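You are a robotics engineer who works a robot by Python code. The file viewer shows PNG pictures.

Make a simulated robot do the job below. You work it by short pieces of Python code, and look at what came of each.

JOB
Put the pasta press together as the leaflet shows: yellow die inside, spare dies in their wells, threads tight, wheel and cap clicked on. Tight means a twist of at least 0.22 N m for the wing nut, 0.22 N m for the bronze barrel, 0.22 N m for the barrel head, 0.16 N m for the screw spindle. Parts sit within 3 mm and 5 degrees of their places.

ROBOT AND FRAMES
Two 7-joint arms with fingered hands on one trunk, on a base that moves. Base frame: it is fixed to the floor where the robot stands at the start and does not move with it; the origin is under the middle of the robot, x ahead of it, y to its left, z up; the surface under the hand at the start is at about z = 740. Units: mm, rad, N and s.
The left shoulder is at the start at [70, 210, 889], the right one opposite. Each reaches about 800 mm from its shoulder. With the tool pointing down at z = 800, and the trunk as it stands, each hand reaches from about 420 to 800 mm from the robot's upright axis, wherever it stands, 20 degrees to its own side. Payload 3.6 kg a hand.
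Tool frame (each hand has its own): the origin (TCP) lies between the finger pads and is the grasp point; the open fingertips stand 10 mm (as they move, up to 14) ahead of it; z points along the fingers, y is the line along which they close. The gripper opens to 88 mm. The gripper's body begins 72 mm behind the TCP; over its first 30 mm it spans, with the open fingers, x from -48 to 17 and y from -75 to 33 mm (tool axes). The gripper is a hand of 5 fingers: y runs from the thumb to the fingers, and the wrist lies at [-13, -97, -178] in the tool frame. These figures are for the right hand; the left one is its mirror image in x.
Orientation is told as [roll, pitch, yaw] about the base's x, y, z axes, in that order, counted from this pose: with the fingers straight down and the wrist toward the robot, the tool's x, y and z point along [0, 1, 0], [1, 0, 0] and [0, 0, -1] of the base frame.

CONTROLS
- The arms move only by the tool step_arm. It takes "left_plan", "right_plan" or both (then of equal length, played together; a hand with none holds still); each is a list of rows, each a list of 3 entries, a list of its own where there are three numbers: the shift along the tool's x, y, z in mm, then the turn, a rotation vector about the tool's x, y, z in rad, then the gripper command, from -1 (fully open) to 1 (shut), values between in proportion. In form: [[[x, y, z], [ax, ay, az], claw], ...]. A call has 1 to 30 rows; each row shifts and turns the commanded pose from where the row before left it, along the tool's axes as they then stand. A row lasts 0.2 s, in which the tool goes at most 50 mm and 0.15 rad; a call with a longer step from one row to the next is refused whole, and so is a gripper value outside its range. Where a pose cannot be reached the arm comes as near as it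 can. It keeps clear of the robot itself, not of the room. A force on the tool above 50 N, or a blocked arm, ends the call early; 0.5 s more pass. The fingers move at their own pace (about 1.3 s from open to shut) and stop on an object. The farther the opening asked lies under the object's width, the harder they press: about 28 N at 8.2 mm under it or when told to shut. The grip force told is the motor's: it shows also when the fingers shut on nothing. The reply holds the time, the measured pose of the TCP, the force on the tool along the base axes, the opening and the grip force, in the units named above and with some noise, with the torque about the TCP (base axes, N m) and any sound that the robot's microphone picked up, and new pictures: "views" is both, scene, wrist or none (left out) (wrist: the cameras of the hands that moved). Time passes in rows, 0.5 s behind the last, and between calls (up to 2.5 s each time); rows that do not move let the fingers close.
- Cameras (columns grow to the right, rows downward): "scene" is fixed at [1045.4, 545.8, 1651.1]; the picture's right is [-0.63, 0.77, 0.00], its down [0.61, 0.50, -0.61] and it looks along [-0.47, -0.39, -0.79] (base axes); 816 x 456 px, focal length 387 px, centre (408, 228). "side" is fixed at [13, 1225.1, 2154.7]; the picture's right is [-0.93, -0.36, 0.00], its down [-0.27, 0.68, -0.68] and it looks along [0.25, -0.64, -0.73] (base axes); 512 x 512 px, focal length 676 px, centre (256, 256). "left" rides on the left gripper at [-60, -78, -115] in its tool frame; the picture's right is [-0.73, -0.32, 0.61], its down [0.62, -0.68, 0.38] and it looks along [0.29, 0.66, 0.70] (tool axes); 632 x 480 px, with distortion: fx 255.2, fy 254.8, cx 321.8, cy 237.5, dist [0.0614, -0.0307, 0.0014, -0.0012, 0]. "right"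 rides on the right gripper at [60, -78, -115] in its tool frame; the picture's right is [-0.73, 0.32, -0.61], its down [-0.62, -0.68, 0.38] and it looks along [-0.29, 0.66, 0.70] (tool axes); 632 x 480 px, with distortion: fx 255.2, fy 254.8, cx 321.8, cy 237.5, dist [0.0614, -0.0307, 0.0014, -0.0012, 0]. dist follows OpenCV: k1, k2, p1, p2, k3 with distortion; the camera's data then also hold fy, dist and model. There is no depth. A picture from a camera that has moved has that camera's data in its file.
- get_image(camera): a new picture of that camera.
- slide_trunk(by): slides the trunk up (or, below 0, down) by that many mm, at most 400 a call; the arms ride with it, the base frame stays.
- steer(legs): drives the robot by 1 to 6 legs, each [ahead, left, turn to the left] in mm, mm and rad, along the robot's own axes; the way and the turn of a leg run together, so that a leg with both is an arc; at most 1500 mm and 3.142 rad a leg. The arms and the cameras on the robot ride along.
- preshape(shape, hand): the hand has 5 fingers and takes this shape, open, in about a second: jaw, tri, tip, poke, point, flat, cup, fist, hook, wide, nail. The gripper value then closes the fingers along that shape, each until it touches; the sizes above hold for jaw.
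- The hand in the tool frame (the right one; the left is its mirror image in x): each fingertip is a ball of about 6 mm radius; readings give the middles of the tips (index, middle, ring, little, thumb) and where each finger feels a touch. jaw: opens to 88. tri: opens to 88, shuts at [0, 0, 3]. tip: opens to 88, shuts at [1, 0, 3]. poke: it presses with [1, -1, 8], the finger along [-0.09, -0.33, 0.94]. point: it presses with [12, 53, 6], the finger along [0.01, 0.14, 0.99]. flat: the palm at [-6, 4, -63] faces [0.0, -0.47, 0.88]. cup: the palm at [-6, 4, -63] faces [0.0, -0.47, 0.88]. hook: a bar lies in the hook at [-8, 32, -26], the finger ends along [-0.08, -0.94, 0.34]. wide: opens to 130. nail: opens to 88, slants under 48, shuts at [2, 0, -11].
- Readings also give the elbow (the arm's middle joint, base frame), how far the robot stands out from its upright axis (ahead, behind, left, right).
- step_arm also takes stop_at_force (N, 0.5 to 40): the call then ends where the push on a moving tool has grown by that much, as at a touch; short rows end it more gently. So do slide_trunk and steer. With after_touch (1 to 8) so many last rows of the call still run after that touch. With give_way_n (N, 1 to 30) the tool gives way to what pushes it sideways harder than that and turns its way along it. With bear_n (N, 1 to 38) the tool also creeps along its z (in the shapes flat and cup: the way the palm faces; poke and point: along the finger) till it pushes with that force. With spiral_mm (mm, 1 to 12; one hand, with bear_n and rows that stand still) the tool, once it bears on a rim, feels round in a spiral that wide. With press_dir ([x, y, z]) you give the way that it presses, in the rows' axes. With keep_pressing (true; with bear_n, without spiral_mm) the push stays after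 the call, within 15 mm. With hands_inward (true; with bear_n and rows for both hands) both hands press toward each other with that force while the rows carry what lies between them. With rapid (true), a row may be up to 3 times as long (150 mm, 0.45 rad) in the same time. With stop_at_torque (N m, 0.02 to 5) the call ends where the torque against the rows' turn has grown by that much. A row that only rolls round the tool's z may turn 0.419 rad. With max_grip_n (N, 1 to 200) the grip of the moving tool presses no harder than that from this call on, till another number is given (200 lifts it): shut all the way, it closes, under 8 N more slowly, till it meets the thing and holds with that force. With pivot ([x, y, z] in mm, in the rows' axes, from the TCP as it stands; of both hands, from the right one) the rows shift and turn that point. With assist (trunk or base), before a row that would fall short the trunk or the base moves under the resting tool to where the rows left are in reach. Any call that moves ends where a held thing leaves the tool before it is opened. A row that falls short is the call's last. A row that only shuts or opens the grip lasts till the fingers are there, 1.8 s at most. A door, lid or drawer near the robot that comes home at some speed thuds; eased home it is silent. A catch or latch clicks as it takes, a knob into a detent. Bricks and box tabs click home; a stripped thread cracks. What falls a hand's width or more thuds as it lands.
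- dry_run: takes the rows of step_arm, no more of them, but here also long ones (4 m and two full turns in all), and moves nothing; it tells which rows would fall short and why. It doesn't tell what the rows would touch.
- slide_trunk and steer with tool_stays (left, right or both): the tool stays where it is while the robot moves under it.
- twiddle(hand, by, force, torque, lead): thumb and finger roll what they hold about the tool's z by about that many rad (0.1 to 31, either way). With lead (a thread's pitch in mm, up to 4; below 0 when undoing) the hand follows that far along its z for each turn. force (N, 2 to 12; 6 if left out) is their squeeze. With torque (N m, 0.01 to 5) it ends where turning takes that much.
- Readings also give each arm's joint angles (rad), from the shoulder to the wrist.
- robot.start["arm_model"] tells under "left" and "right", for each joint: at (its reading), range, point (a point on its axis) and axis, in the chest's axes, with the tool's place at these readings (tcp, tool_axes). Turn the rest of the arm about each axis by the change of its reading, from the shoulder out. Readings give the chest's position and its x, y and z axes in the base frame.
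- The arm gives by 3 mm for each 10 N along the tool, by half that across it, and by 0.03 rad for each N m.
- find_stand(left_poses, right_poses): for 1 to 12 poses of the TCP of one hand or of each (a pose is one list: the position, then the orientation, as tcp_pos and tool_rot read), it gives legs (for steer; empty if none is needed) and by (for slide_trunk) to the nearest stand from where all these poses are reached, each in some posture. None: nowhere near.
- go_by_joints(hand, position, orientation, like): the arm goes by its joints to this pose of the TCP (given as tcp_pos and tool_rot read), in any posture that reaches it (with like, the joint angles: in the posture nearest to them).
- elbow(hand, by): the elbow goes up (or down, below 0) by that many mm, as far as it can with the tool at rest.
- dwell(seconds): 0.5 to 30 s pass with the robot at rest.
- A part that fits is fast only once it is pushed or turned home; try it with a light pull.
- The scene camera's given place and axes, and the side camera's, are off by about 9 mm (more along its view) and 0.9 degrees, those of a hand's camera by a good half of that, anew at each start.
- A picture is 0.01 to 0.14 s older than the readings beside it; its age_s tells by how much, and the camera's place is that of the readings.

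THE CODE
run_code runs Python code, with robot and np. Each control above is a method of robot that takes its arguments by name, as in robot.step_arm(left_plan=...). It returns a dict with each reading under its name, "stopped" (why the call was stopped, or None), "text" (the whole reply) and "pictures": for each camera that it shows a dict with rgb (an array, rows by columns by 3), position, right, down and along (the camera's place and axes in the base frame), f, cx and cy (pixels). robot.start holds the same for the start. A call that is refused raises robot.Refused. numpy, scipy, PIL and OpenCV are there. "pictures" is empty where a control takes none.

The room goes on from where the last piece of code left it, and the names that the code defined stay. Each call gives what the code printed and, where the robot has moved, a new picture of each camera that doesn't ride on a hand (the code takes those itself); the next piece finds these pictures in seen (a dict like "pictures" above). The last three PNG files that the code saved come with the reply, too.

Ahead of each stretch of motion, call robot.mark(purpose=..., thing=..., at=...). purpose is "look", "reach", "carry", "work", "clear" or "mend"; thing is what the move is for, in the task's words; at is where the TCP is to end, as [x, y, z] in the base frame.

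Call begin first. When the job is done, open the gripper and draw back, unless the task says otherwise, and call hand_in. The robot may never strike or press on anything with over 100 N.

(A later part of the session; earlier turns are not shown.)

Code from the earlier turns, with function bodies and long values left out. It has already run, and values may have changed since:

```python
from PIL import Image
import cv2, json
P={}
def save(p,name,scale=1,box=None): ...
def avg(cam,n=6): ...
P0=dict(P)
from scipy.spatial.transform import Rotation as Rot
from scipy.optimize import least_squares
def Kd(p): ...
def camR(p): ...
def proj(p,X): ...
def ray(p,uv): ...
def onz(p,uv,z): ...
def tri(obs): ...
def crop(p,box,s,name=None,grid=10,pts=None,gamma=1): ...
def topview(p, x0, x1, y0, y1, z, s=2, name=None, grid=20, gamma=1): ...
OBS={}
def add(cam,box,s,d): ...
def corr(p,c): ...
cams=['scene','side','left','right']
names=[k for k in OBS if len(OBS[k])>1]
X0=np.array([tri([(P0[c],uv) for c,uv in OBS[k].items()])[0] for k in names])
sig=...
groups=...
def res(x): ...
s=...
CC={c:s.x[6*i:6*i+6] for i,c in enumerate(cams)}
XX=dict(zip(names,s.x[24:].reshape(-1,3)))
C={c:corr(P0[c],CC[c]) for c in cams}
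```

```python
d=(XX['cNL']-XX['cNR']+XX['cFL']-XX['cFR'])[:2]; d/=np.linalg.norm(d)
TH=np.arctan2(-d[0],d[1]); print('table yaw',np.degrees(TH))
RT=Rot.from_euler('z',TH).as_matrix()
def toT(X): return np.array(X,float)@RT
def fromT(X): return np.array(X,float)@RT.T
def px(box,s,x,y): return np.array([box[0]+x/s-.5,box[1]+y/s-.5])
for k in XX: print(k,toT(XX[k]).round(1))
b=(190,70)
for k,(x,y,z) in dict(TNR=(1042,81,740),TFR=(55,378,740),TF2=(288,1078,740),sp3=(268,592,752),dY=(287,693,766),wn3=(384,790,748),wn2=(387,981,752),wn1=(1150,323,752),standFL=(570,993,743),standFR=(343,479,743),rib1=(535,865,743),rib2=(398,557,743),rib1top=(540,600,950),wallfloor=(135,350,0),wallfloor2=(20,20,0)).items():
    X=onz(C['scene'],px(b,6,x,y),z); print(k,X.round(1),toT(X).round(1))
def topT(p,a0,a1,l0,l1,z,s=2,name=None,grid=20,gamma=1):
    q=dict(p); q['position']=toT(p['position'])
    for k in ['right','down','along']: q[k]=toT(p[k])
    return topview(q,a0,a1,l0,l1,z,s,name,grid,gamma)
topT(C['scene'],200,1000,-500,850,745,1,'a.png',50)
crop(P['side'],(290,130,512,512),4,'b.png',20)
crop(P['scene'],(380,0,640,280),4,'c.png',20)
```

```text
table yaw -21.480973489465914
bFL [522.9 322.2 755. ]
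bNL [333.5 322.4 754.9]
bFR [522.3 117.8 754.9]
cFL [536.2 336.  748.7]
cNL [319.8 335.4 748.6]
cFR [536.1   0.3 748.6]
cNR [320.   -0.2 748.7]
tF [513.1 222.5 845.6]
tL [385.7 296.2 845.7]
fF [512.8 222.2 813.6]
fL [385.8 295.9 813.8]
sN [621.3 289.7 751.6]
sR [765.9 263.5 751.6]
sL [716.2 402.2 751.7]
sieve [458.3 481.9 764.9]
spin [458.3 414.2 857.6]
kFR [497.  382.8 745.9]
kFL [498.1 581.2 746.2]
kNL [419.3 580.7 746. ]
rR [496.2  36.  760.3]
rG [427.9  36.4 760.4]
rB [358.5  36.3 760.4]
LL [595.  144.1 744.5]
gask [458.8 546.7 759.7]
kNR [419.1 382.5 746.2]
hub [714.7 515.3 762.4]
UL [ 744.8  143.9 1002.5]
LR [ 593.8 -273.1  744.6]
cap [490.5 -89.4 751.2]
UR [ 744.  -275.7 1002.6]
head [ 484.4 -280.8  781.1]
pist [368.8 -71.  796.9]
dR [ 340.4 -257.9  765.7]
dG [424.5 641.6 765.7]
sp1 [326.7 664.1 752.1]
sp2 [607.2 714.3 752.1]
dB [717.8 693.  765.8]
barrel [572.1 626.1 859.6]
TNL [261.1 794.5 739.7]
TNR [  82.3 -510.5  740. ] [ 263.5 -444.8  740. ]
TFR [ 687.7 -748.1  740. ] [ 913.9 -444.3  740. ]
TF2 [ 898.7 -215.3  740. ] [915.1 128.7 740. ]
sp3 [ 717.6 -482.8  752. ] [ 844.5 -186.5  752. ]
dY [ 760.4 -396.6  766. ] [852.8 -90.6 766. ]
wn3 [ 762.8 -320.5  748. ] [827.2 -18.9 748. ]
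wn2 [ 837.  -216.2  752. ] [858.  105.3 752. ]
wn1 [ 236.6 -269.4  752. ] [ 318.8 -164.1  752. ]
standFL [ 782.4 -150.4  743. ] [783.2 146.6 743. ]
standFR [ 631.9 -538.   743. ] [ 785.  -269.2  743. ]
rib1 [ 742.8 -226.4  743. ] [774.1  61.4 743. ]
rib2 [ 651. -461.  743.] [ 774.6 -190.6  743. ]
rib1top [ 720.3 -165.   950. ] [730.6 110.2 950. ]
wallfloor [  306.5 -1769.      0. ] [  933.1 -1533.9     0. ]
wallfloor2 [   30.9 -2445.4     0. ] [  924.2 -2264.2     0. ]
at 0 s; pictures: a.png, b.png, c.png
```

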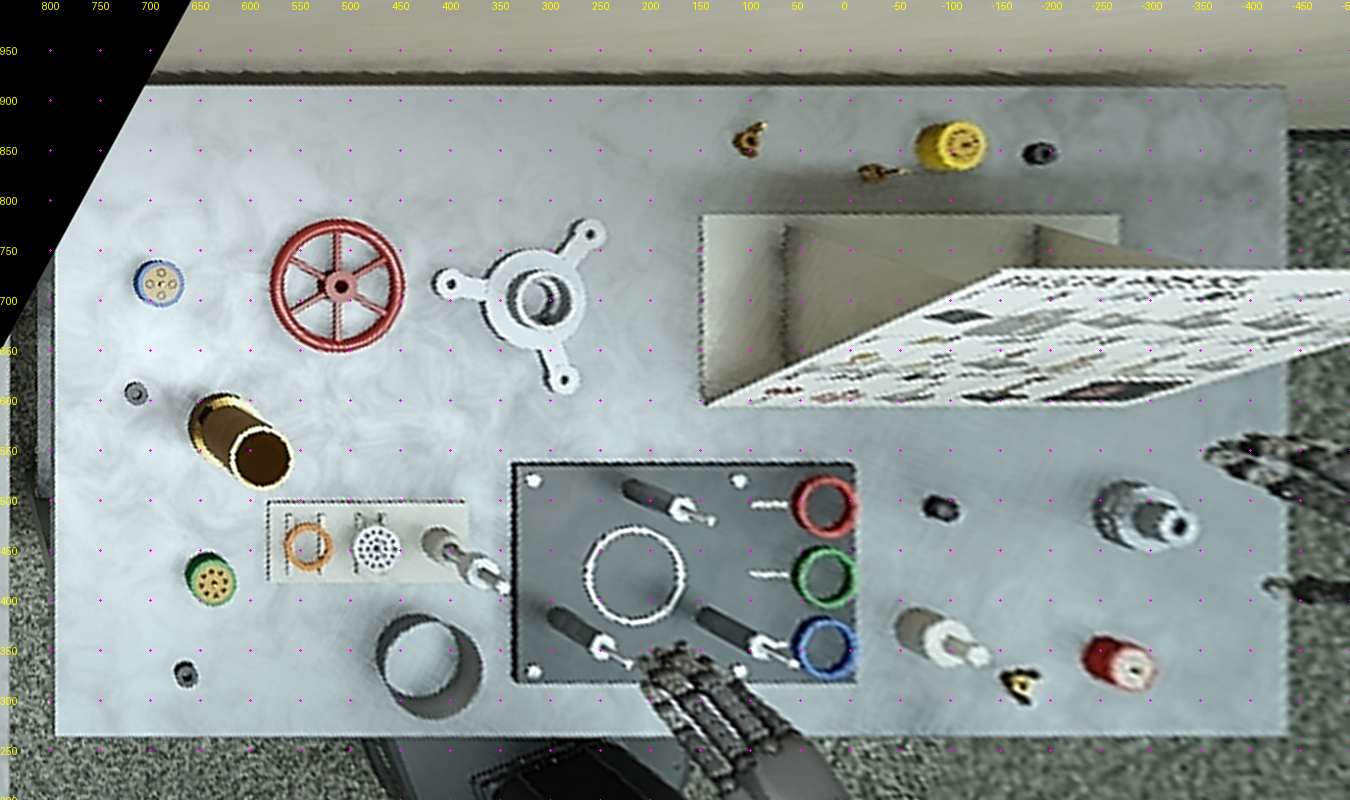

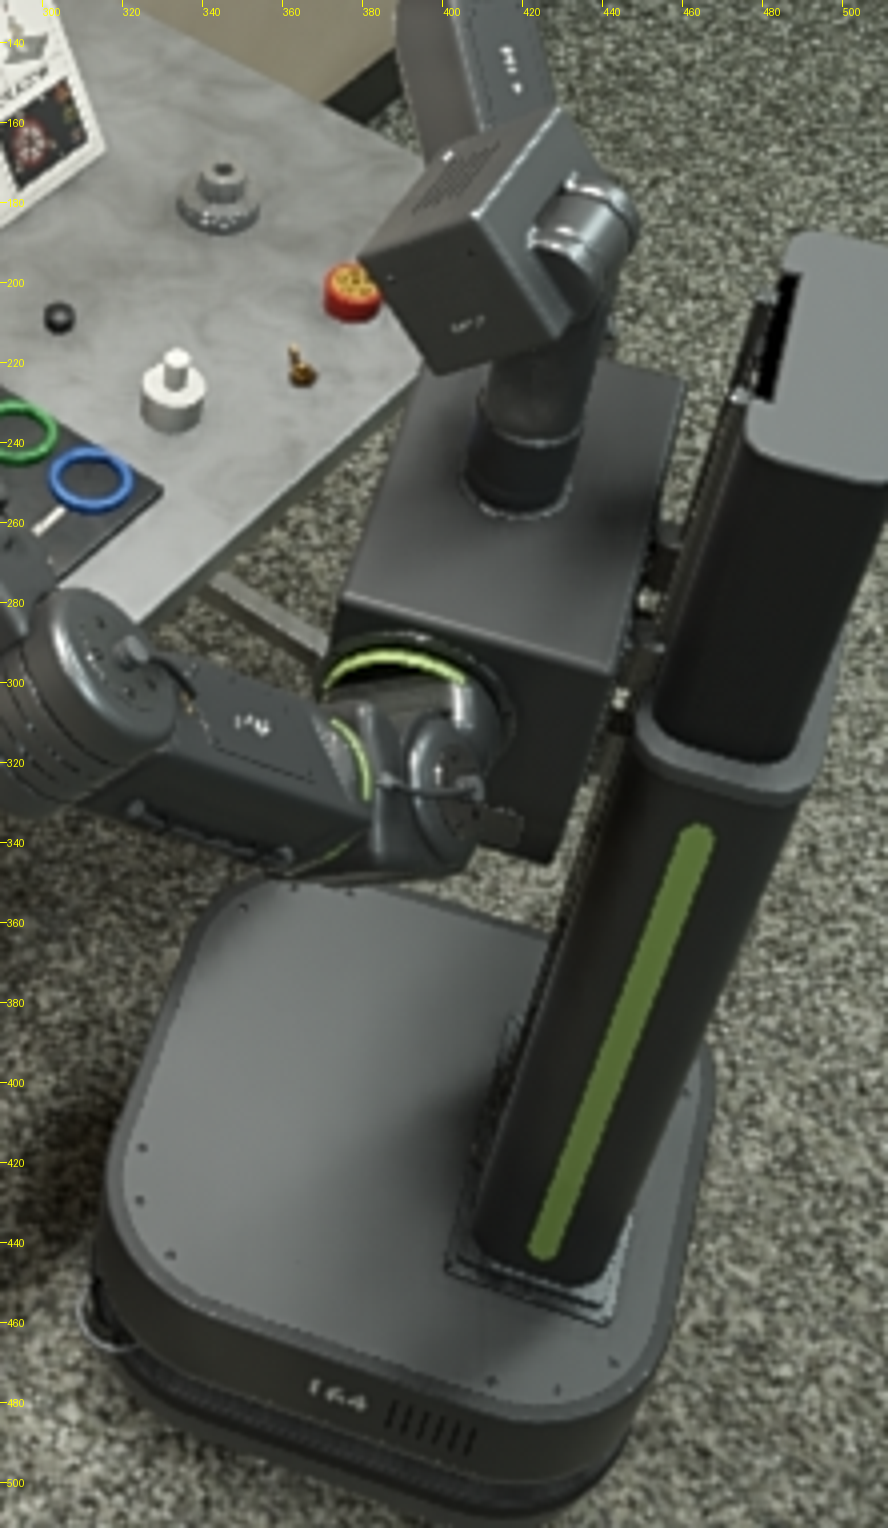

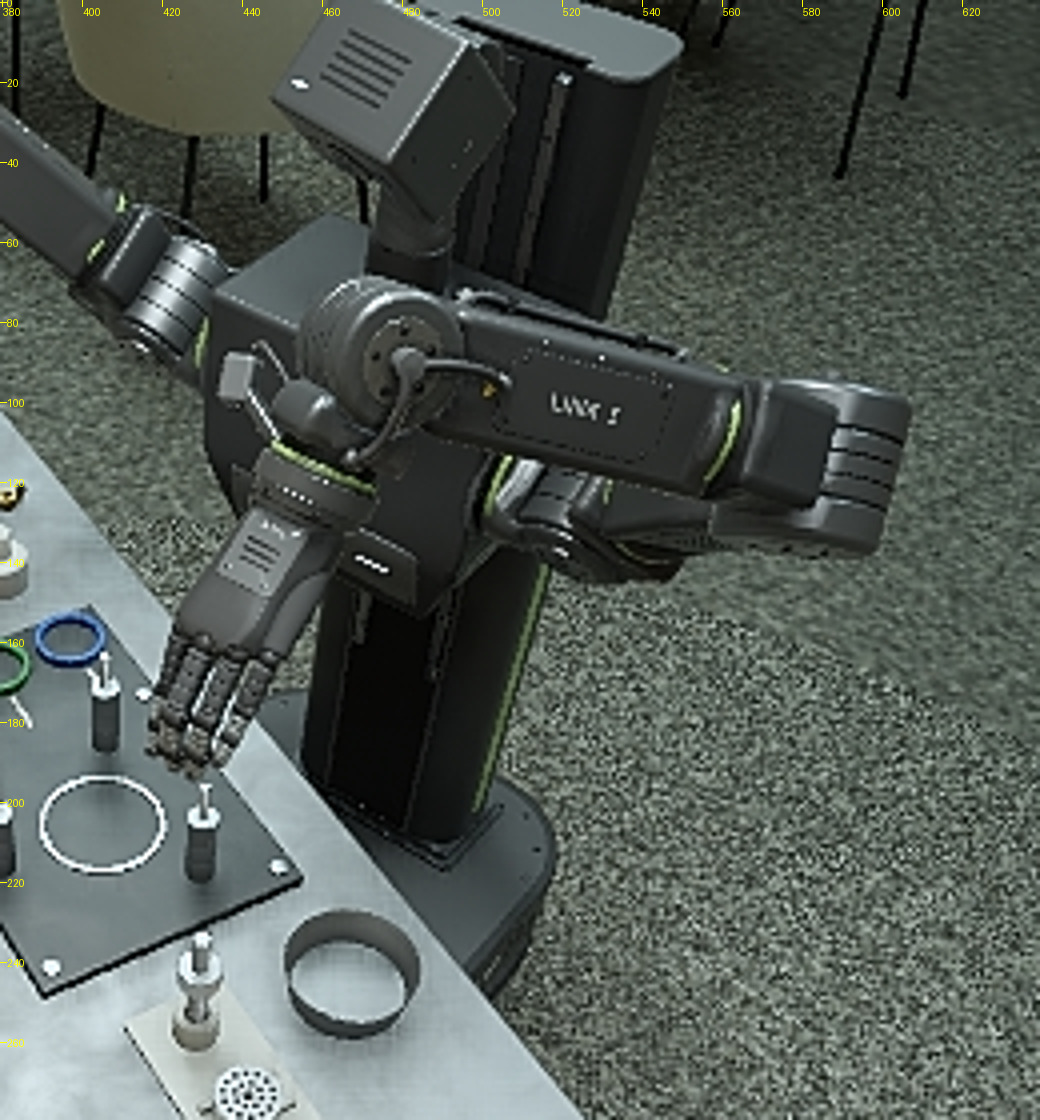

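```python
import time,datetime
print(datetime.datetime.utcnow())
bs=(290,130); bc=(380,0)
def ony(p,uv,y):
    v=ray(p,uv)[0]; t=(y-p['position'][1])/v[1]; return p['position']+v*t
print('chest RB top',tri([(C['side'],px(bs,4,683,379)),(C['scene'],px(bc,4,332,215))]))
for n,(x,y) in dict(LF=(345,598),LB=(612,668),LBbot=(552,862)).items(): print(n,ony(C['side'],px(bs,4,x,y),142))
print('chest front bottom left',ony(C['scene'],px(bc,4,418,613),142))
for n,(x,y) in dict(baseF=(120,1150),baseL=(330,1335),baseB=(690,1200),colF=(478,1245),colB=(600,1275),rail=(218,578),rail2=(325,650)).items():
    for z in [200,260]: print(n,z,onz(C['side'],px(bs,4,x,y),z),toT(onz(C['side'],px(bs,4,x,y),z)))
for uv in [(402,43),(426,52),(445,50),(470,55),(382,27)]: print('chair',toT(onz(C['scene'],uv,0)))
r=robot.dry_run(left_plan=[[[50,0,100],[0,0,0.3],-1]])
print(r)
print(robot.find_stand(left_poses=[[[837,-216,760],[0,0,-1.2]]]))
```

```text
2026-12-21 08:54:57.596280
chest RB top (array([ -23.47, -122.  ,  962.25]), [array([-0.2,  0.7]), array([-0.2, -0.5])])
LF [129.94 142.   971.27]
LB [-24.45 142.   974.7 ]
LBbot [-25.43 142.   789.47]
chest front bottom left [208.51 142.   831.06]
baseF 200 [225.02  87.38 200.  ] [177.39 163.71 200.  ]
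baseF 260 [218.75 122.14 260.  ] [158.83 193.76 260.  ]
baseL 200 [ 26.55 182.09 200.  ] [-41.97 179.16 200.  ]
baseL 260 [ 26.39 213.93 260.  ] [-53.78 208.73 260.  ]
baseB 200 [-213.46  -34.13  200.  ] [-186.13 -109.93  200.  ]
baseB 260 [-206.23    4.36  260.  ] [-193.5   -71.46  260.  ]
colF 200 [-63.63  65.99 200.  ] [-83.38  38.1  200.  ]
colF 260 [-61.01 101.4  260.  ] [-93.91  72.02 260.  ]
colB 200 [-158.26   56.93  200.  ] [-168.11   -4.98  200.  ]
colB 260 [-152.73   92.63  260.  ] [-176.04   30.26  260.  ]
rail 200 [ 322.03 -542.21  200.  ] [ 498.21 -386.63  200.  ]
rail 260 [ 312.77 -488.07  260.  ] [ 469.78 -339.64  260.  ]
rail2 200 [ 202.57 -490.61  200.  ] [ 368.15 -382.35  200.  ]
rail2 260 [ 196.99 -438.06  260.  ] [ 343.72 -335.5   260.  ]
chair [ -680.89 -1899.42     0.  ]
chair [ -785.21 -1682.84     0.  ]
chair [ -936.54 -1636.19     0.  ]
chair [-1072.6  -1476.31     0.  ]
chair [ -654.66 -2221.02     0.  ]
{'stopped': None, 'text': 'every row is in reach\nleft fingertips at the last pose, as now bent (base frame): [[580.0, 221.0, 925.0], [585.0, 234.0, 924.0], [589.0, 247.0, 927.0], [591.0, 260.0, 943.0], [487.0, 255.0, 926.0]]', 'every row is in reach': '', 'left fingertips at the last pose, as now bent (base frame)': [[580.0, 221.0, 925.0], [585.0, 234.0, 924.0], [589.0, 247.0, 927.0], [591.0, 260.0, 943.0], [487.0, 255.0, 926.0]], 'pictures': {}}
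Traceback (most recent call last):
  File "code9", line 15, in <module>
    print(robot.find_stand(left_poses=[[[837,-216,760],[0,0,-1.2]]]))
          ~~~~~~~~~~~~~~~~^^^^^^^^^^^^^^^^^^^^^^^^^^^^^^^^^^^^^^^^^^
Refused: a pose must be a list of 6 entries
at 0 s; pictures: scene, side
```

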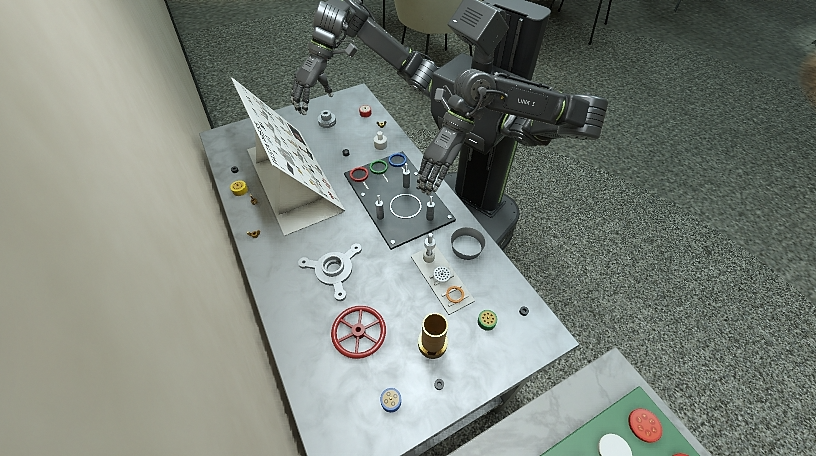

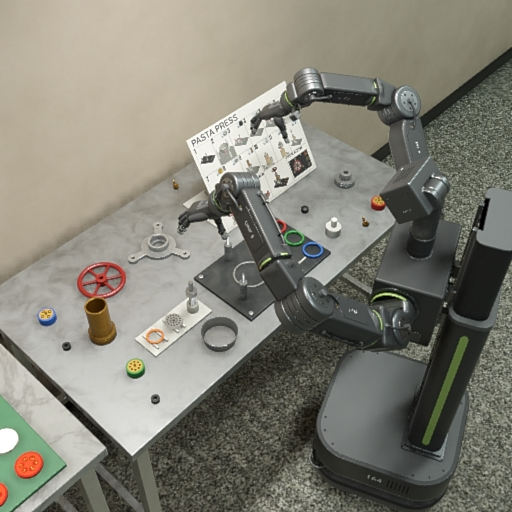

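```python
AM=robot.start['arm_model']
def fk(h,q):
    m=AM[h]; R=np.eye(3); t=np.zeros(3); pts=[]
    for i in range(7):
        a=np.array(m['axis'][i]); a=a/np.linalg.norm(a); p=np.array(m['point'][i])
        pts.append(R@p+t)
        Ri=Rot.from_rotvec(a*(q[i]-m['at'][i])).as_matrix()
        t=R@(p-Ri@p)+t; R=R@Ri
    return R@np.array(m['tcp'])+t, R@np.array(m['tool_axes']).T, np.array(pts)
R0=np.array([[0,1,0],[1,0,0],[0,0,-1.]]).T
def rpy2R(r): return Rot.from_euler('xyz',r).as_matrix()@R0
def R2rpy(R): return Rot.from_matrix(R@R0.T).as_euler('xyz')
def circ(c,r,z,n=72):
    t=np.linspace(0,2*np.pi,n,endpoint=False); return np.stack([c[0]+r*np.cos(t),c[1]+r*np.sin(t),np.full(n,z)],1)
def sample(p,uv,ch=None):
    a=np.asarray(p['rgb']).astype(np.float32)
    uv=np.asarray(uv,np.float32).reshape(-1,1,2)
    return cv2.remap(a,uv[...,0],uv[...,1],cv2.INTER_CUBIC).reshape(-1,3)
cen=fromT([428,222.3,0])
print('centre',cen)
Image.fromarray(np.hstack([np.array(topT(C['left'],280,400,360,480,z,5,None,10)) for z in (742,772)])).save('a.png')
Image.fromarray(np.hstack([np.array(topT(C['scene'],280,400,360,480,z,5,None,10)) for z in (742,772)])).save('b.png')
Image.fromarray(np.hstack([np.array(topT(C['side'],280,400,360,480,z,5,None,10)) for z in (742,772)])).save('c.png')
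```

```text
centre [479.68  50.13   0.  ]
at 0 s; pictures: a.png, b.png, c.png
```

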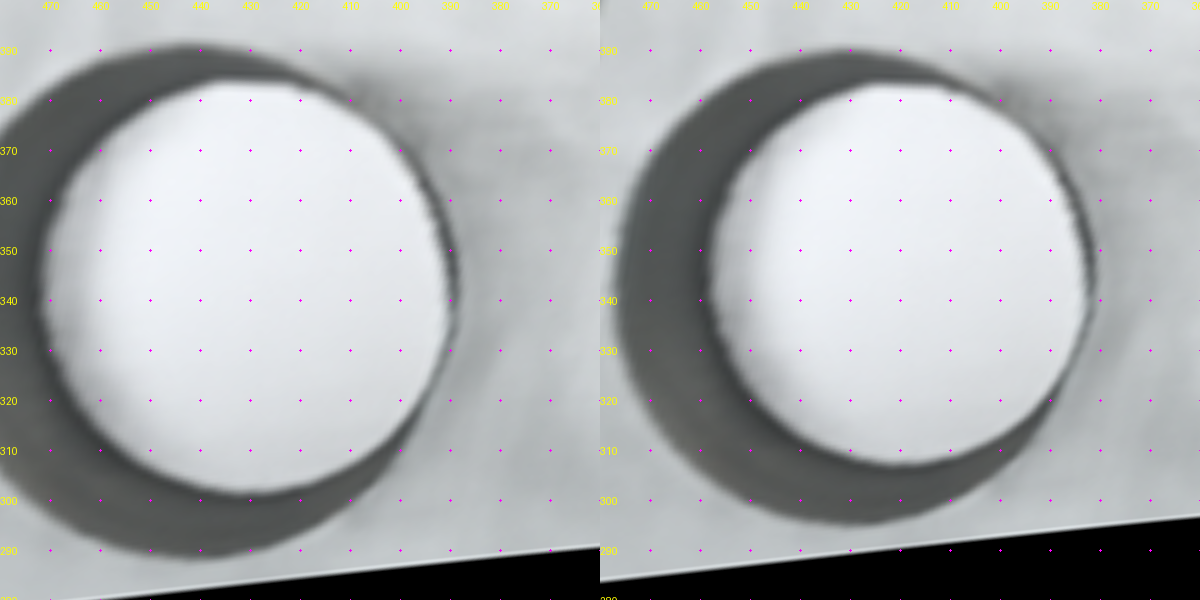

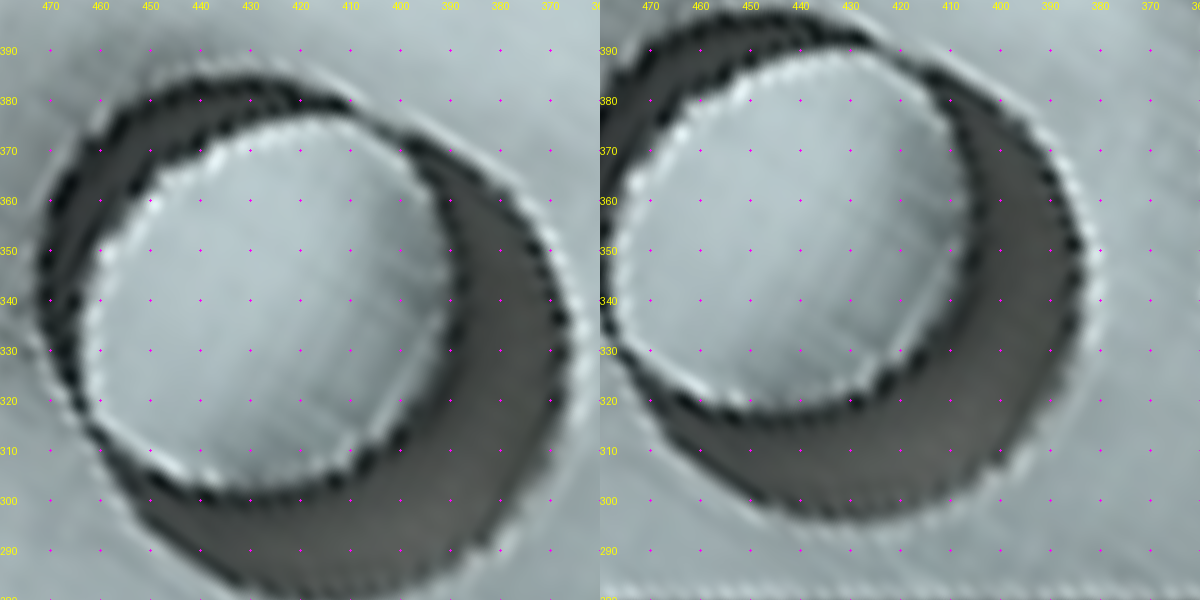

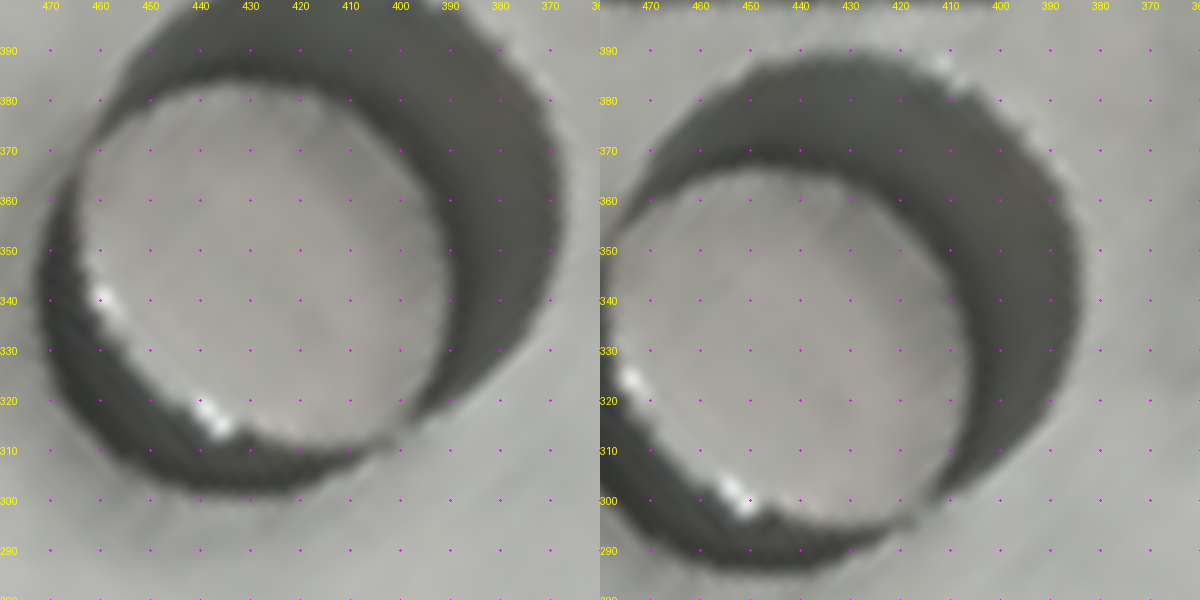

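```python
for i in range(4):
    r=robot.get_image(camera='left'); p=r['pictures']['left']; print(p['position'],np.array(p['along']).tolist(),list(r.keys()))
def camT(p,cam):
    q=corr(p,CC[cam]); q['raw']={k:p[k] for k in ['position','right','down','along']}; q['cam']=cam
    for k in ['position','right','down','along']: q[k]=toT(q[k])
    return q
def RY(deg): return Rot.from_euler('z',deg,degrees=True).as_matrix()@R0   # tool down, yaw in table frame
S=dict(robot.start)
def upd(r):
    for k,v in r.items():
        if k not in('pictures','text'): S[k]=v
    return r
def pose(h): return toT(S[h+'_tcp_pos']), RT.T@rpy2R(S[h+'_tool_rot'])
def yawof(R): return np.degrees(np.arctan2(R[1,1],R[0,1]))
def base(): 
    x,y,t=S['robot x, y, heading']; return np.r_[toT([x,y,0])[:2],np.degrees(t-TH),S['chest position'][2]]
def ik(h,st,pos,R,q0,w=0.02,elb=None):
    Rc=Rot.from_euler('z',st[2],degrees=True).as_matrix(); o=np.array([st[0],st[1],st[3]])+Rc@[3.5,0,0]
    pl=(np.array(pos,float)-o)@Rc; Rl=Rc.T@R; rg=np.array(AM[h]['range'])
    def f(q):
        p,Rr,pts=fk(h,q)
        return np.r_[p-pl,200*Rot.from_matrix(Rr@Rl.T).as_rotvec(),w*30*(q-q0)]
    q0=np.clip(q0,rg[:,0]+1e-4,rg[:,1]-1e-4)
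    s=least_squares(f,q0,bounds=(rg[:,0],rg[:,1]))
    p,Rr,pts=fk(h,s.x)
    return s.x,np.linalg.norm(s.fun[:6]),pts@Rc.T+o,np.minimum(s.x-rg[:,0],rg[:,1]-s.x)
print(base(),pose('left'),pose('right')[0])
for h in ['left','right']:
    q=np.array(S[h+'_joint angles']); p,R,pts=fk(h,q); print(np.linalg.norm(np.diff(pts[[1,3,5,6]],axis=0),axis=1),(pts-p)@R)
q=np.array(S['left_joint angles'])
for pos,yw in [([342,430,860],30),([342,430,761],30),([385,330,900],30),([428,222,900],30),([428,222,770],30),([327,664,750],40),([386,296,830],0),([513,222,830],0),([386,148,830],0)]:
    qq,e,pts,m=ik('left',base(),pos,RY(yw),q); print(pos,yw,qq,round(e,1),pts[3],m.min().round(2))
```

```text
[ 458.5  130.9 1141.8] [0.6566, 0.2897, -0.6964] ['stopped', 'text', 'taken', 'pictures']
[ 458.5  130.9 1141.8] [0.6566, 0.2897, -0.6964] ['stopped', 'text', 'taken', 'pictures']
[ 458.5  130.9 1141.8] [0.6566, 0.2897, -0.6964] ['stopped', 'text', 'taken', 'pictures']
[ 458.5  130.9 1141.8] [0.6566, 0.2897, -0.6964] ['stopped', 'text', 'taken', 'pictures']
[ -1.12  -0.44  21.25 889.3 ] (array([ 428.39,  372.66, 1025.8 ]), array([[-0.37,  0.93, -0.  ],
       [ 0.93,  0.37, -0.  ],
       [ 0.  , -0.  , -1.  ]])) [ 568.31  -14.28 1022.9 ]
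[308.19 292.71  55.02] [[ -47.33 -463.25  138.28]
 [  20.57 -463.15  138.26]
 [  76.68 -421.41   78.35]
 [ 186.14 -305.73  -68.58]
 [ 144.07 -231.32 -115.84]
 [  12.55  -96.92 -177.87]
 [  12.53  -63.78 -133.95]]
[308.21 292.68  54.96] [[  79.14 -451.44  134.03]
 [  11.14 -451.45  134.09]
 [ -51.32 -415.15   77.04]
 [-177.55 -310.61  -64.8 ]
 [-138.78 -235.06 -112.92]
 [ -12.58  -96.88 -177.8 ]
 [ -12.59  -63.86 -133.86]]
[342, 430, 860] 30 [ 2.49  1.15 -2.13  2.11  1.46 -1.33  1.07] 0.0 [-13.69 509.47 999.23] 0.08
[342, 430, 761] 30 [ 2.29  1.21 -2.21  2.22  1.18 -1.2   1.23] 0.0 [-10.16 520.81 962.87] 0.22
[385, 330, 900] 30 [ 2.52  0.78 -2.06  2.03  1.62 -1.32  1.31] 0.0 [  55.04  460.27 1072.85] 0.09
[428, 222, 900] 30 [ 2.48  0.42 -2.    1.89  1.7  -1.29  1.51] 0.0 [ 126.74  384.35 1112.01] 0.12
[428, 222, 770] 30 [ 2.18  0.44 -2.03  2.07  1.32 -1.27  1.81] 0.0 [ 177.39  408.93 1045.61] 0.15
[327, 664, 750] 40 [ 2.25  1.32 -2.28  1.55  1.37 -0.97  0.62] 0.0 [-34.93 525.16 936.21] 0.28
[386, 296, 830] 0 [ 2.33  0.9  -2.04  2.16  1.53 -1.02  0.92] 0.0 [  59.01  488.54 1026.5 ] 0.36
[513, 222, 830] 0 [ 2.17  0.43 -1.98  1.68  1.59 -0.95  0.93] 0.0 [ 181.75  406.34 1043.34] 0.47
[386, 148, 830] 0 [ 2.32  0.47 -1.89  2.18  1.49 -1.08  1.4 ] 0.0 [ 147.78  407.33 1077.25] 0.33
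at 0 s; pictures: none, as the robot has not moved
```

```python
from scipy.spatial.transform import Slerp
GR={'left':-1,'right':-1}
LOG=[]
def gw(w,W=88): return float(np.clip(1-2*w/W,-1,1))
def traj(p0,R0_,wps,v=40,w=.13,blend=30,ease=True):
    # wps: list of (pos,R or yaw or None); returns poses
    Ps=[np.array(p0,float)];Rs=[R0_]
    for p,R in wps:
        Ps.append(np.array(p,float)); Rs.append(Rs[-1] if R is None else (RY(R) if np.isscalar(R) else R))
    rv=[np.zeros(3)]
    for i in range(1,len(Rs)): rv.append(Rot.from_matrix(Rs[i]@Rs[0].T).as_rotvec())
    Q=np.c_[np.array(Ps),np.array(rv)]
    pts=[Q[0]]
    for i in range(1,len(Q)-1):
        l1=np.linalg.norm(Q[i,:3]-Q[i-1,:3]);l2=np.linalg.norm(Q[i+1,:3]-Q[i,:3])
        A=Q[i]+(Q[i-1]-Q[i])*min(.5,blend/max(l1,1e-6)); B=Q[i]+(Q[i+1]-Q[i])*min(.5,blend/max(l2,1e-6))
        for t in np.linspace(0,1,15): pts.append((1-t)**2*A+2*t*(1-t)*Q[i]+t*t*B)
    pts.append(Q[-1]); pts=np.array(pts)
    d=np.maximum(np.linalg.norm(np.diff(pts[:,:3],axis=0),axis=1)/v,np.linalg.norm(np.diff(pts[:,3:],axis=0),axis=1)/w)+1e-9
    s=np.r_[0,np.cumsum(d)]; L=s[-1]
    if ease:
        n=max(2,int(np.ceil(L+1.7))); wt=np.ones(n); wt[0]*=.5; wt[-1]*=.35
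        if n>3: wt[-2]*=.7; wt[1]*=.85
        while L/wt.sum()>1.05: wt=np.insert(wt,len(wt)//2,1.)
    else: wt=np.ones(max(1,int(np.ceil(L-1e-6))))
    ss=np.cumsum(wt)/wt.sum()*L
    out=np.stack([np.interp(ss,s,pts[:,j]) for j in range(6)],1)
    return [(o[:3],Rot.from_rotvec(o[3:]).as_matrix()@Rs[0]) for o in out]
def torows(p,R,poses,g0,g1=None,gfrom=0.,gto=1.):
    rows=[];n=len(poses)
    for i,(p2,R2) in enumerate(poses):
        g=g0 if g1 is None else g0+(g1-g0)*float(np.clip(((i+1)/n-gfrom)/max(gto-gfrom,1e-6),0,1))
        rows.append([(R.T@(p2-p)).tolist(),Rot.from_matrix(R.T@R2).as_rotvec().tolist(),float(g)]); p,R=p2,R2
    return rows
def plan(h,wps,g=None,gfrom=0,gto=1,**k):
    p,R=pose(h); return torows(p,R,traj(p,R,wps,**k),GR[h],g,gfrom,gto)
def st(h,r=None):
    p,R=pose(h)
    print(f"{h}: p={p.round(1)} yaw={yawof(R):.1f} tilt={np.degrees(R[:2,2]).round(1)} w={S[h+'_gripper_width']} gf={S[h+'_grasp_force']} F={toT(S[h+'_wrist_force']).round(1)} T={toT(S[h+'_ft_torque']).round(3)} elb={toT(S[h+'_elbow']).round(0)} q={S[h+'_joint angles']}")
    if r is not None:
        std=('t:','left_','right_','trunk travel','robot x','stands out','chest ')
        ex=[l for l in r['text'].split('\n') if not l.startswith(std) or (l.startswith(h) and any(k in l for k in('touch','feel','mean')))]
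        if r['stopped'] or ex: print('   >>',r['stopped'],ex)
def run(h,rows,quiet=False,**kw):
    for i in range(0,len(rows),30):
        r=upd(robot.step_arm(**{h+'_plan':rows[i:i+30]},**kw)); GR[h]=rows[i:i+30][-1][2]
        if r['stopped']: break
    if not quiet: st(h,r)
    return r
def go(h,wps,g=None,gfrom=0,gto=1,v=40,w=.13,blend=30,ease=True,check=True,**kw):
    rows=plan(h,wps,g,gfrom,gto,v=v,w=w,blend=blend,ease=ease)
    if check:
        t=robot.dry_run(**{h+'_plan':rows[:30]})['text']
        if not t.startswith('every row'): raise Exception('dry run: '+t)
    return run(h,rows,**kw)
def mark(purpose,thing,atT): robot.mark(purpose=purpose,thing=thing,at=[float(x) for x in fromT(atT)])
def shape(h,s):
    r=upd(robot.preshape(shape=s,hand=h)); GR[h]=-1; st(h,r); print(S[h+'_fingertips'])
def look(cam,n=4):
    p=camT(avg(cam,n),cam); p['t']=S['t']
    if cam in('left','right'): p['tcp']=pose(cam); p['tips']=S[cam+'_fingertips']
    LOG.append(p); return p
CT={c:camT(P0[c],c) for c in cams}
mark('reach','catch dish',[342.5,430.5,761])
shape('left','wide')
r=go('left',[([350,425,880],30),([342.5,430.5,830],30)])
print(r['text'])
L1=look('left'); save(L1,'a.png',2)
```

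```text
left: p=[ 428.1  372.5 1026.2] yaw=21.5 tilt=[-0.1 -0. ] w=127.8 gf=0.0 F=[-0.2 -0.1  0.2] T=[ 0.   -0.01 -0.01] elb=[  74.  433. 1098.] q=[2.534, 0.656, -1.96, 1.463, 1.843, -1.414, 0.737]
[[-5.2, 68.9, -11.2], [8.4, 68.4, -9.2], [23.1, 67.3, -11.5], [37.4, 60.8, -26.8], [0.7, -70.4, -11.6]]
left: p=[342.4 431.2 830.7] yaw=29.9 tilt=[-0.1  0.2] w=130.0 gf=0.1 F=[ 0.6  0.2 -0.4] T=[ 0.   -0.01  0.01] elb=[ -19.  510. 1001.] q=[2.548, 1.14, -2.278, 2.154, 1.412, -1.237, 1.122]
   >> None ["left joints allow a turn about the tool's z of: [1.92, -0.873]"]
t: 3.8
left_tcp_pos: [476.5, 275.9, 830.7]
left_tool_rot: [0.004, 0.0, 0.147]
left_wrist_force: [0.6, 0.0, -0.4]
left_ft_torque: [0.0, -0.01, 0.01]
left_gripper_width: 130.0
left_grasp_force: 0.1
left_shape: wide
left_fingertips: [[-5.2, 69.7, -11.9], [9.1, 70.9, -10.2], [23.2, 70.5, -14.1], [39.5, 65.3, -32.5], [-0.5, -71.3, -13.4]]
left_joint angles: [2.548, 1.14, -2.278, 2.154, 1.412, -1.237, 1.122]
left_elbow: [169.0, 481.6, 1001.3]
right_tcp_pos: [523.6, -221.2, 1023.0]
right_tool_rot: [0.0, 0.002, 0.0]
right_wrist_force: [0.0, -0.3, -0.9]
right_ft_torque: [-0.03, -0.04, 0.01]
right_gripper_width: 87.7
right_grasp_force: 0.0
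right_shape: jaw
right_fingertips: [[4.6, 48.6, 2.6], [-9.1, 50.6, 3.1], [-23.5, 49.4, -0.4], [-35.2, 48.6, -15.9], [0.1, -50.0, 1.6]]
right_joint angles: [2.576, 0.745, -1.998, 1.525, -1.297, 1.412, -2.44]
right_elbow: [213.3, -396.1, 1089.0]
left joints allow a turn about the tool's z of: [1.92, -0.873]
trunk travel left (down, up): [-425.0, 515.0]
robot x, y, heading: [-1.2, 0.0, -0.004]
stands out: [587.0, 267.0, 555.0, 474.0]
chest position: [2.4, 0.6, 889.7]
chest axes: [[1.0, 0.0, -0.0023], [0.0, 1.0, -0.0003], [0.0023, 0.0003, 1.0]]
at 4 s; pictures: scene, side, a.png
```

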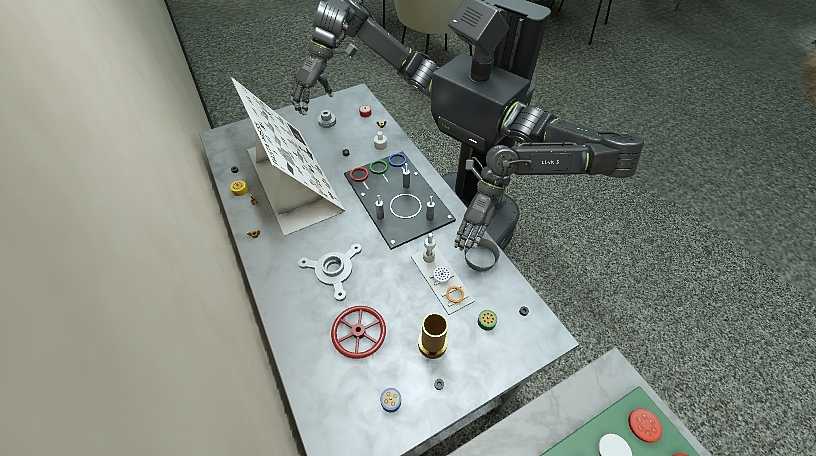

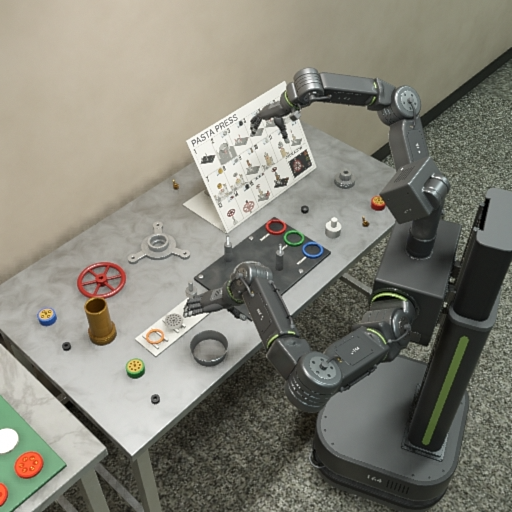

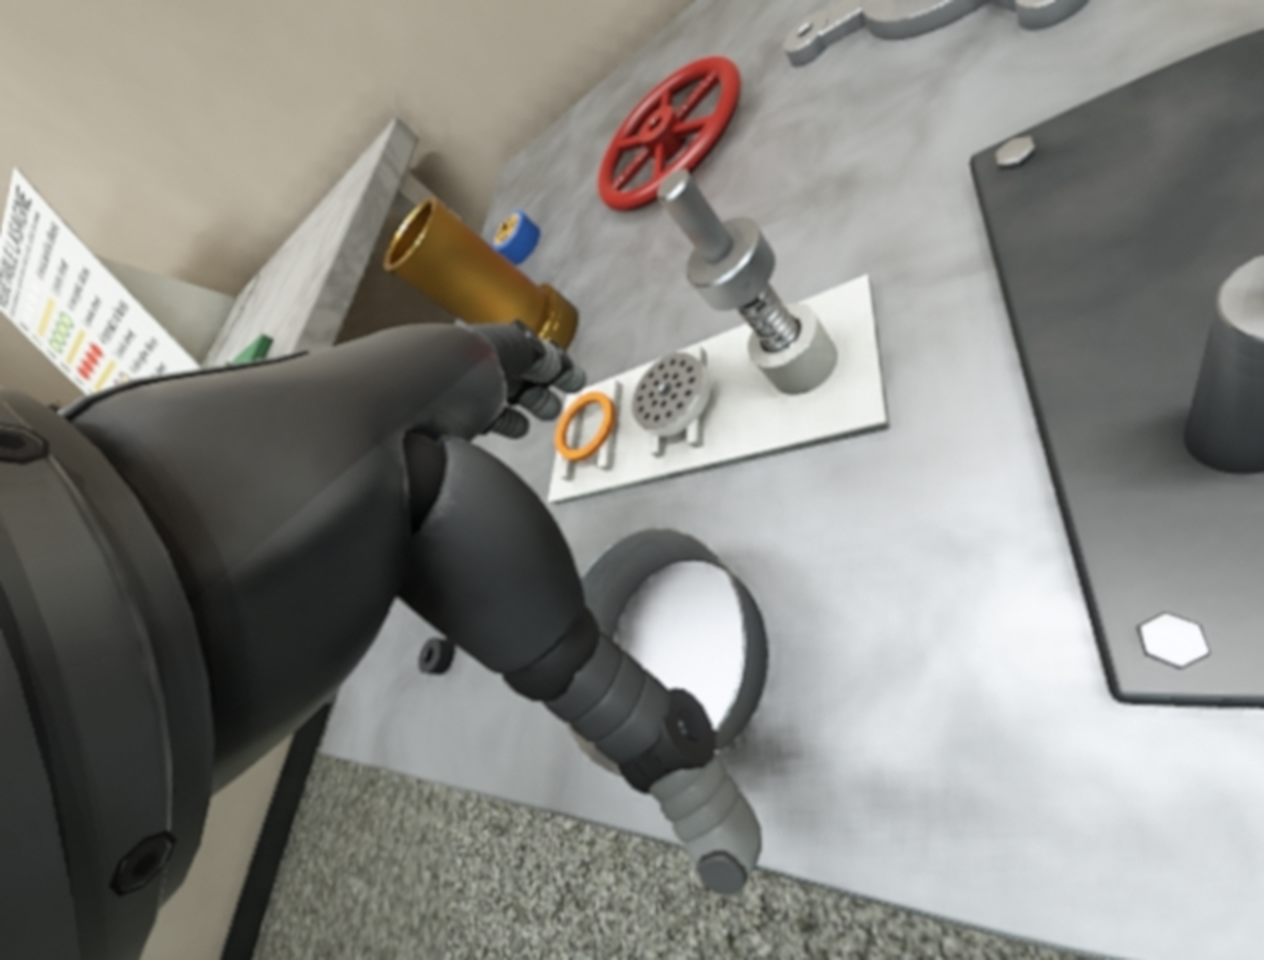

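```python
XT={k:toT(v) for k,v in XX.items()}
pts=np.vstack([proj(L1,np.array([XT[k] for k in ['bFL','bNL','cFL','cNL','sieve','spin','kFR','kNR','kNL','gask','hub','sp1','sL','barrel','dB']])),proj(L1,circ([342.5,430.5],47,773,36))])
crop(L1,(180,10,632,400),3,'a.png',20,pts)
crop(L1,(260,70,460,270),6,'b.png',10,pts)
p,R=pose('left'); raw=L1['raw']; Rb=RT@R
print('mount',(raw['position']-fromT(p))@Rb, Rb.T@np.array([raw['right'],raw['down'],raw['along']]).T)
p_,R_=np.array(robot.start['left_tcp_pos']),rpy2R(robot.start['left_tool_rot']); print((P0['left']['position']-p_)@R_)
```

```text
mount [ -59.94  -78.19 -114.34] [[-0.73  0.62  0.29]
 [-0.32 -0.68  0.66]
 [ 0.61  0.38  0.7 ]]
[ -59.    -76.72 -115.92]
at 4 s; pictures: a.png, b.png
```

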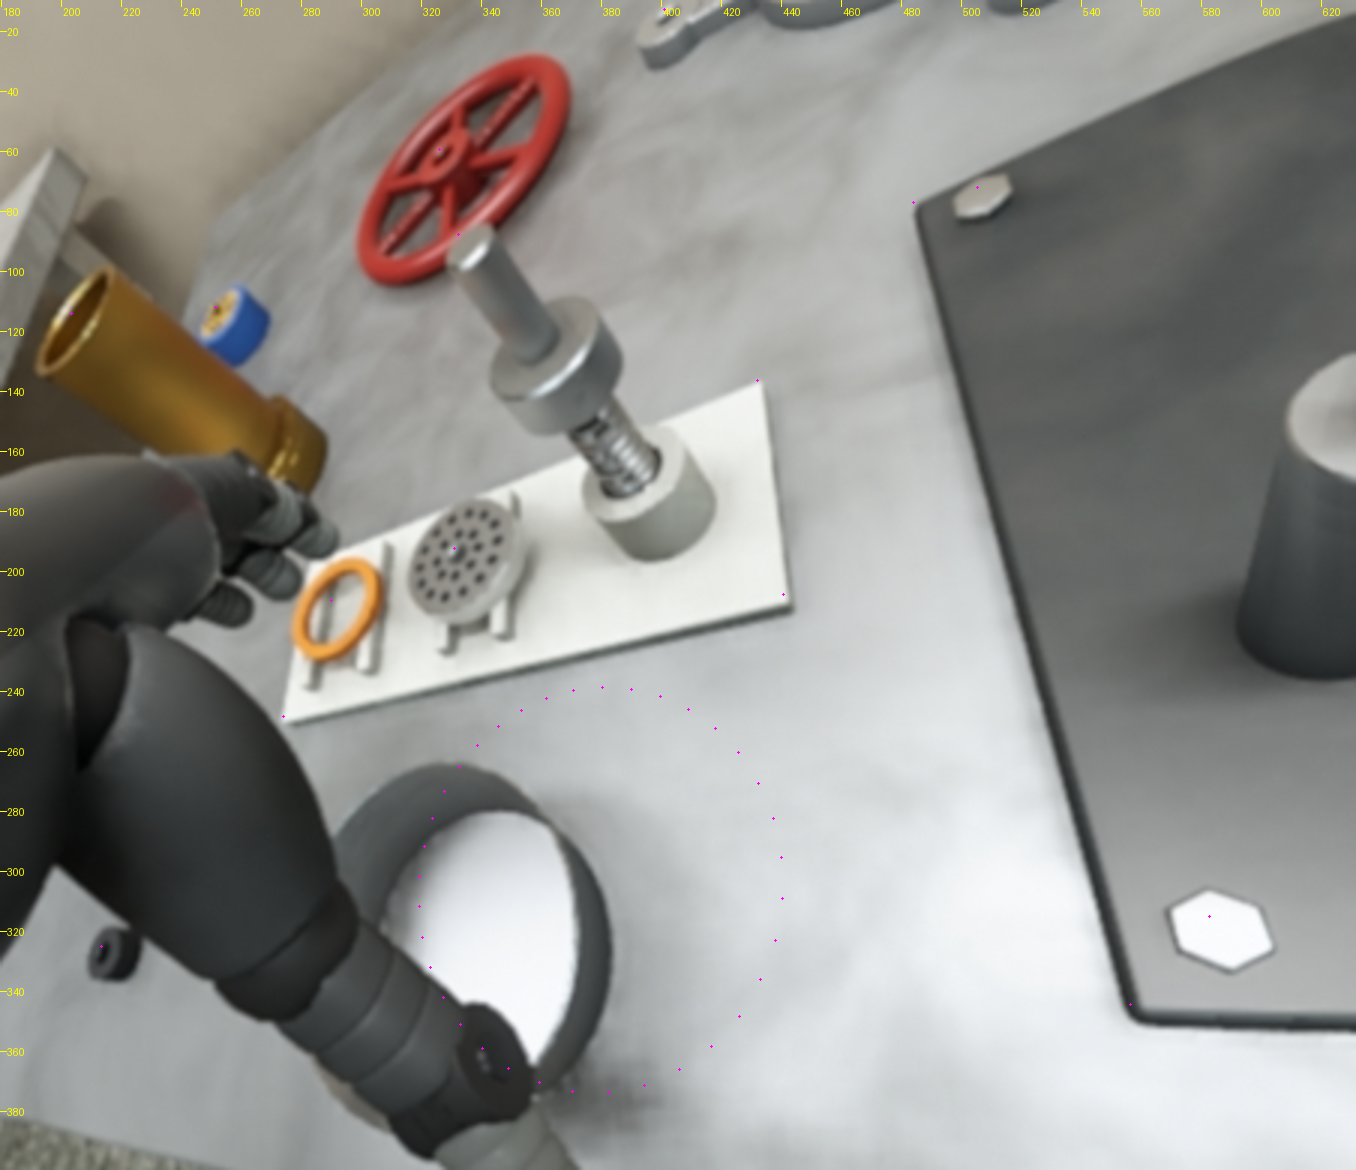

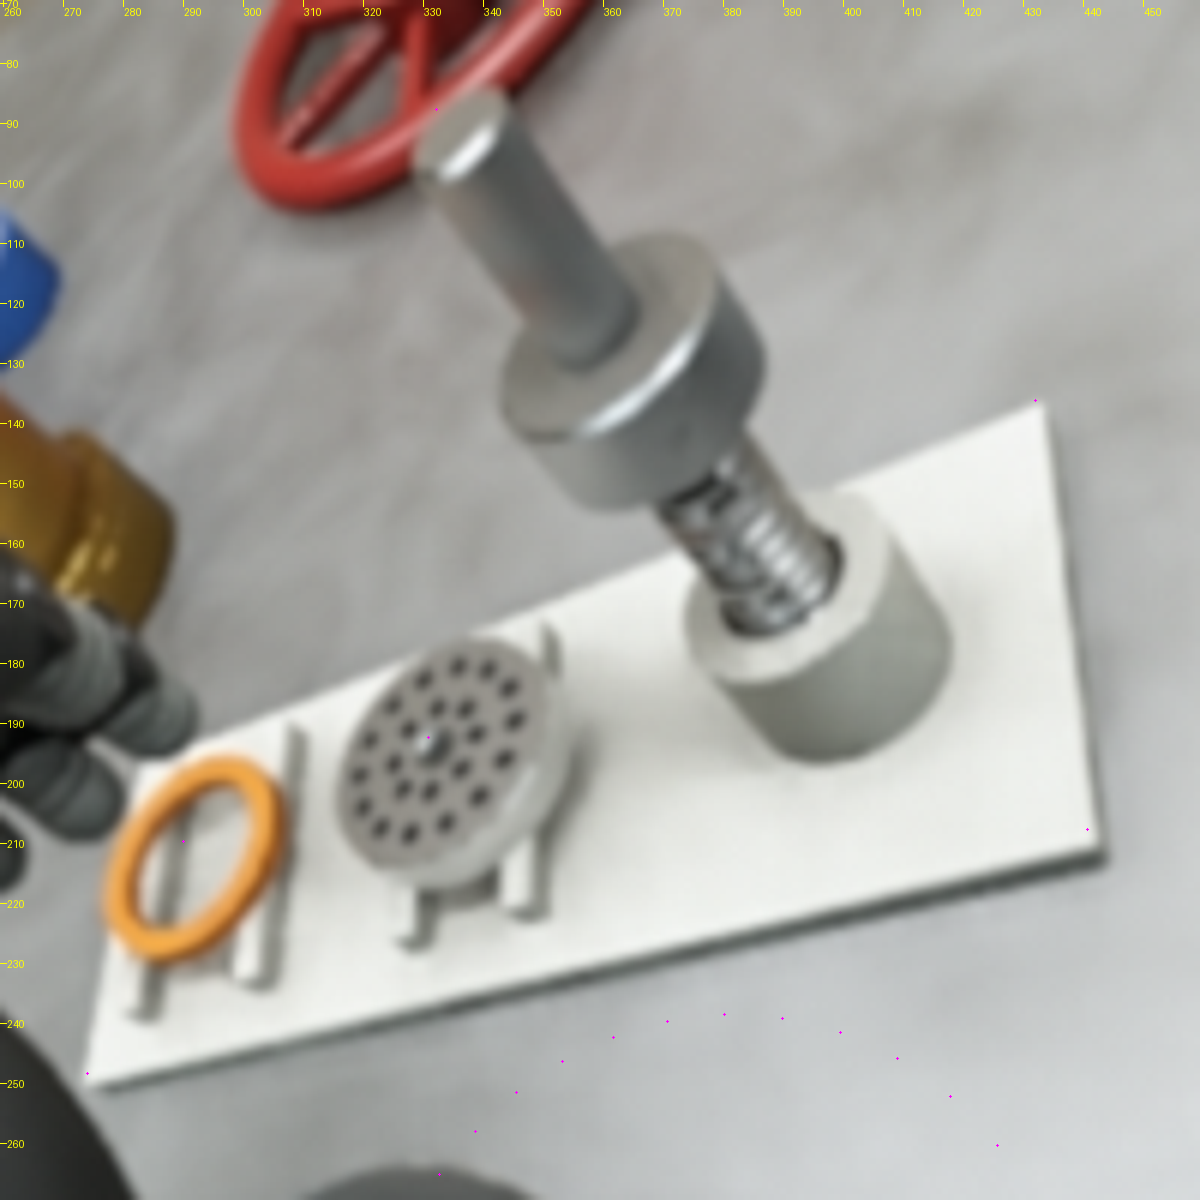

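```python
S1=look('scene'); D1=look('side')
a=np.array(topT(CT['scene'] if False else C['scene'],200,950,-480,820,745,1,None,50)); 
b=np.array(topview(S1,200,950,-480,820,745,1,None,50))
Image.fromarray(b).save('a.png')
Image.fromarray(np.clip(np.abs(a.astype(int)-b)*3,0,255).astype(np.uint8)).save('b.png')
Image.fromarray(np.hstack([np.array(topview(p,270,390,410,530,773,4,None,10)) for p in (L1,S1,D1)])).save('c.png')
```

```text
at 4 s; pictures: a.png, b.png, c.png
```

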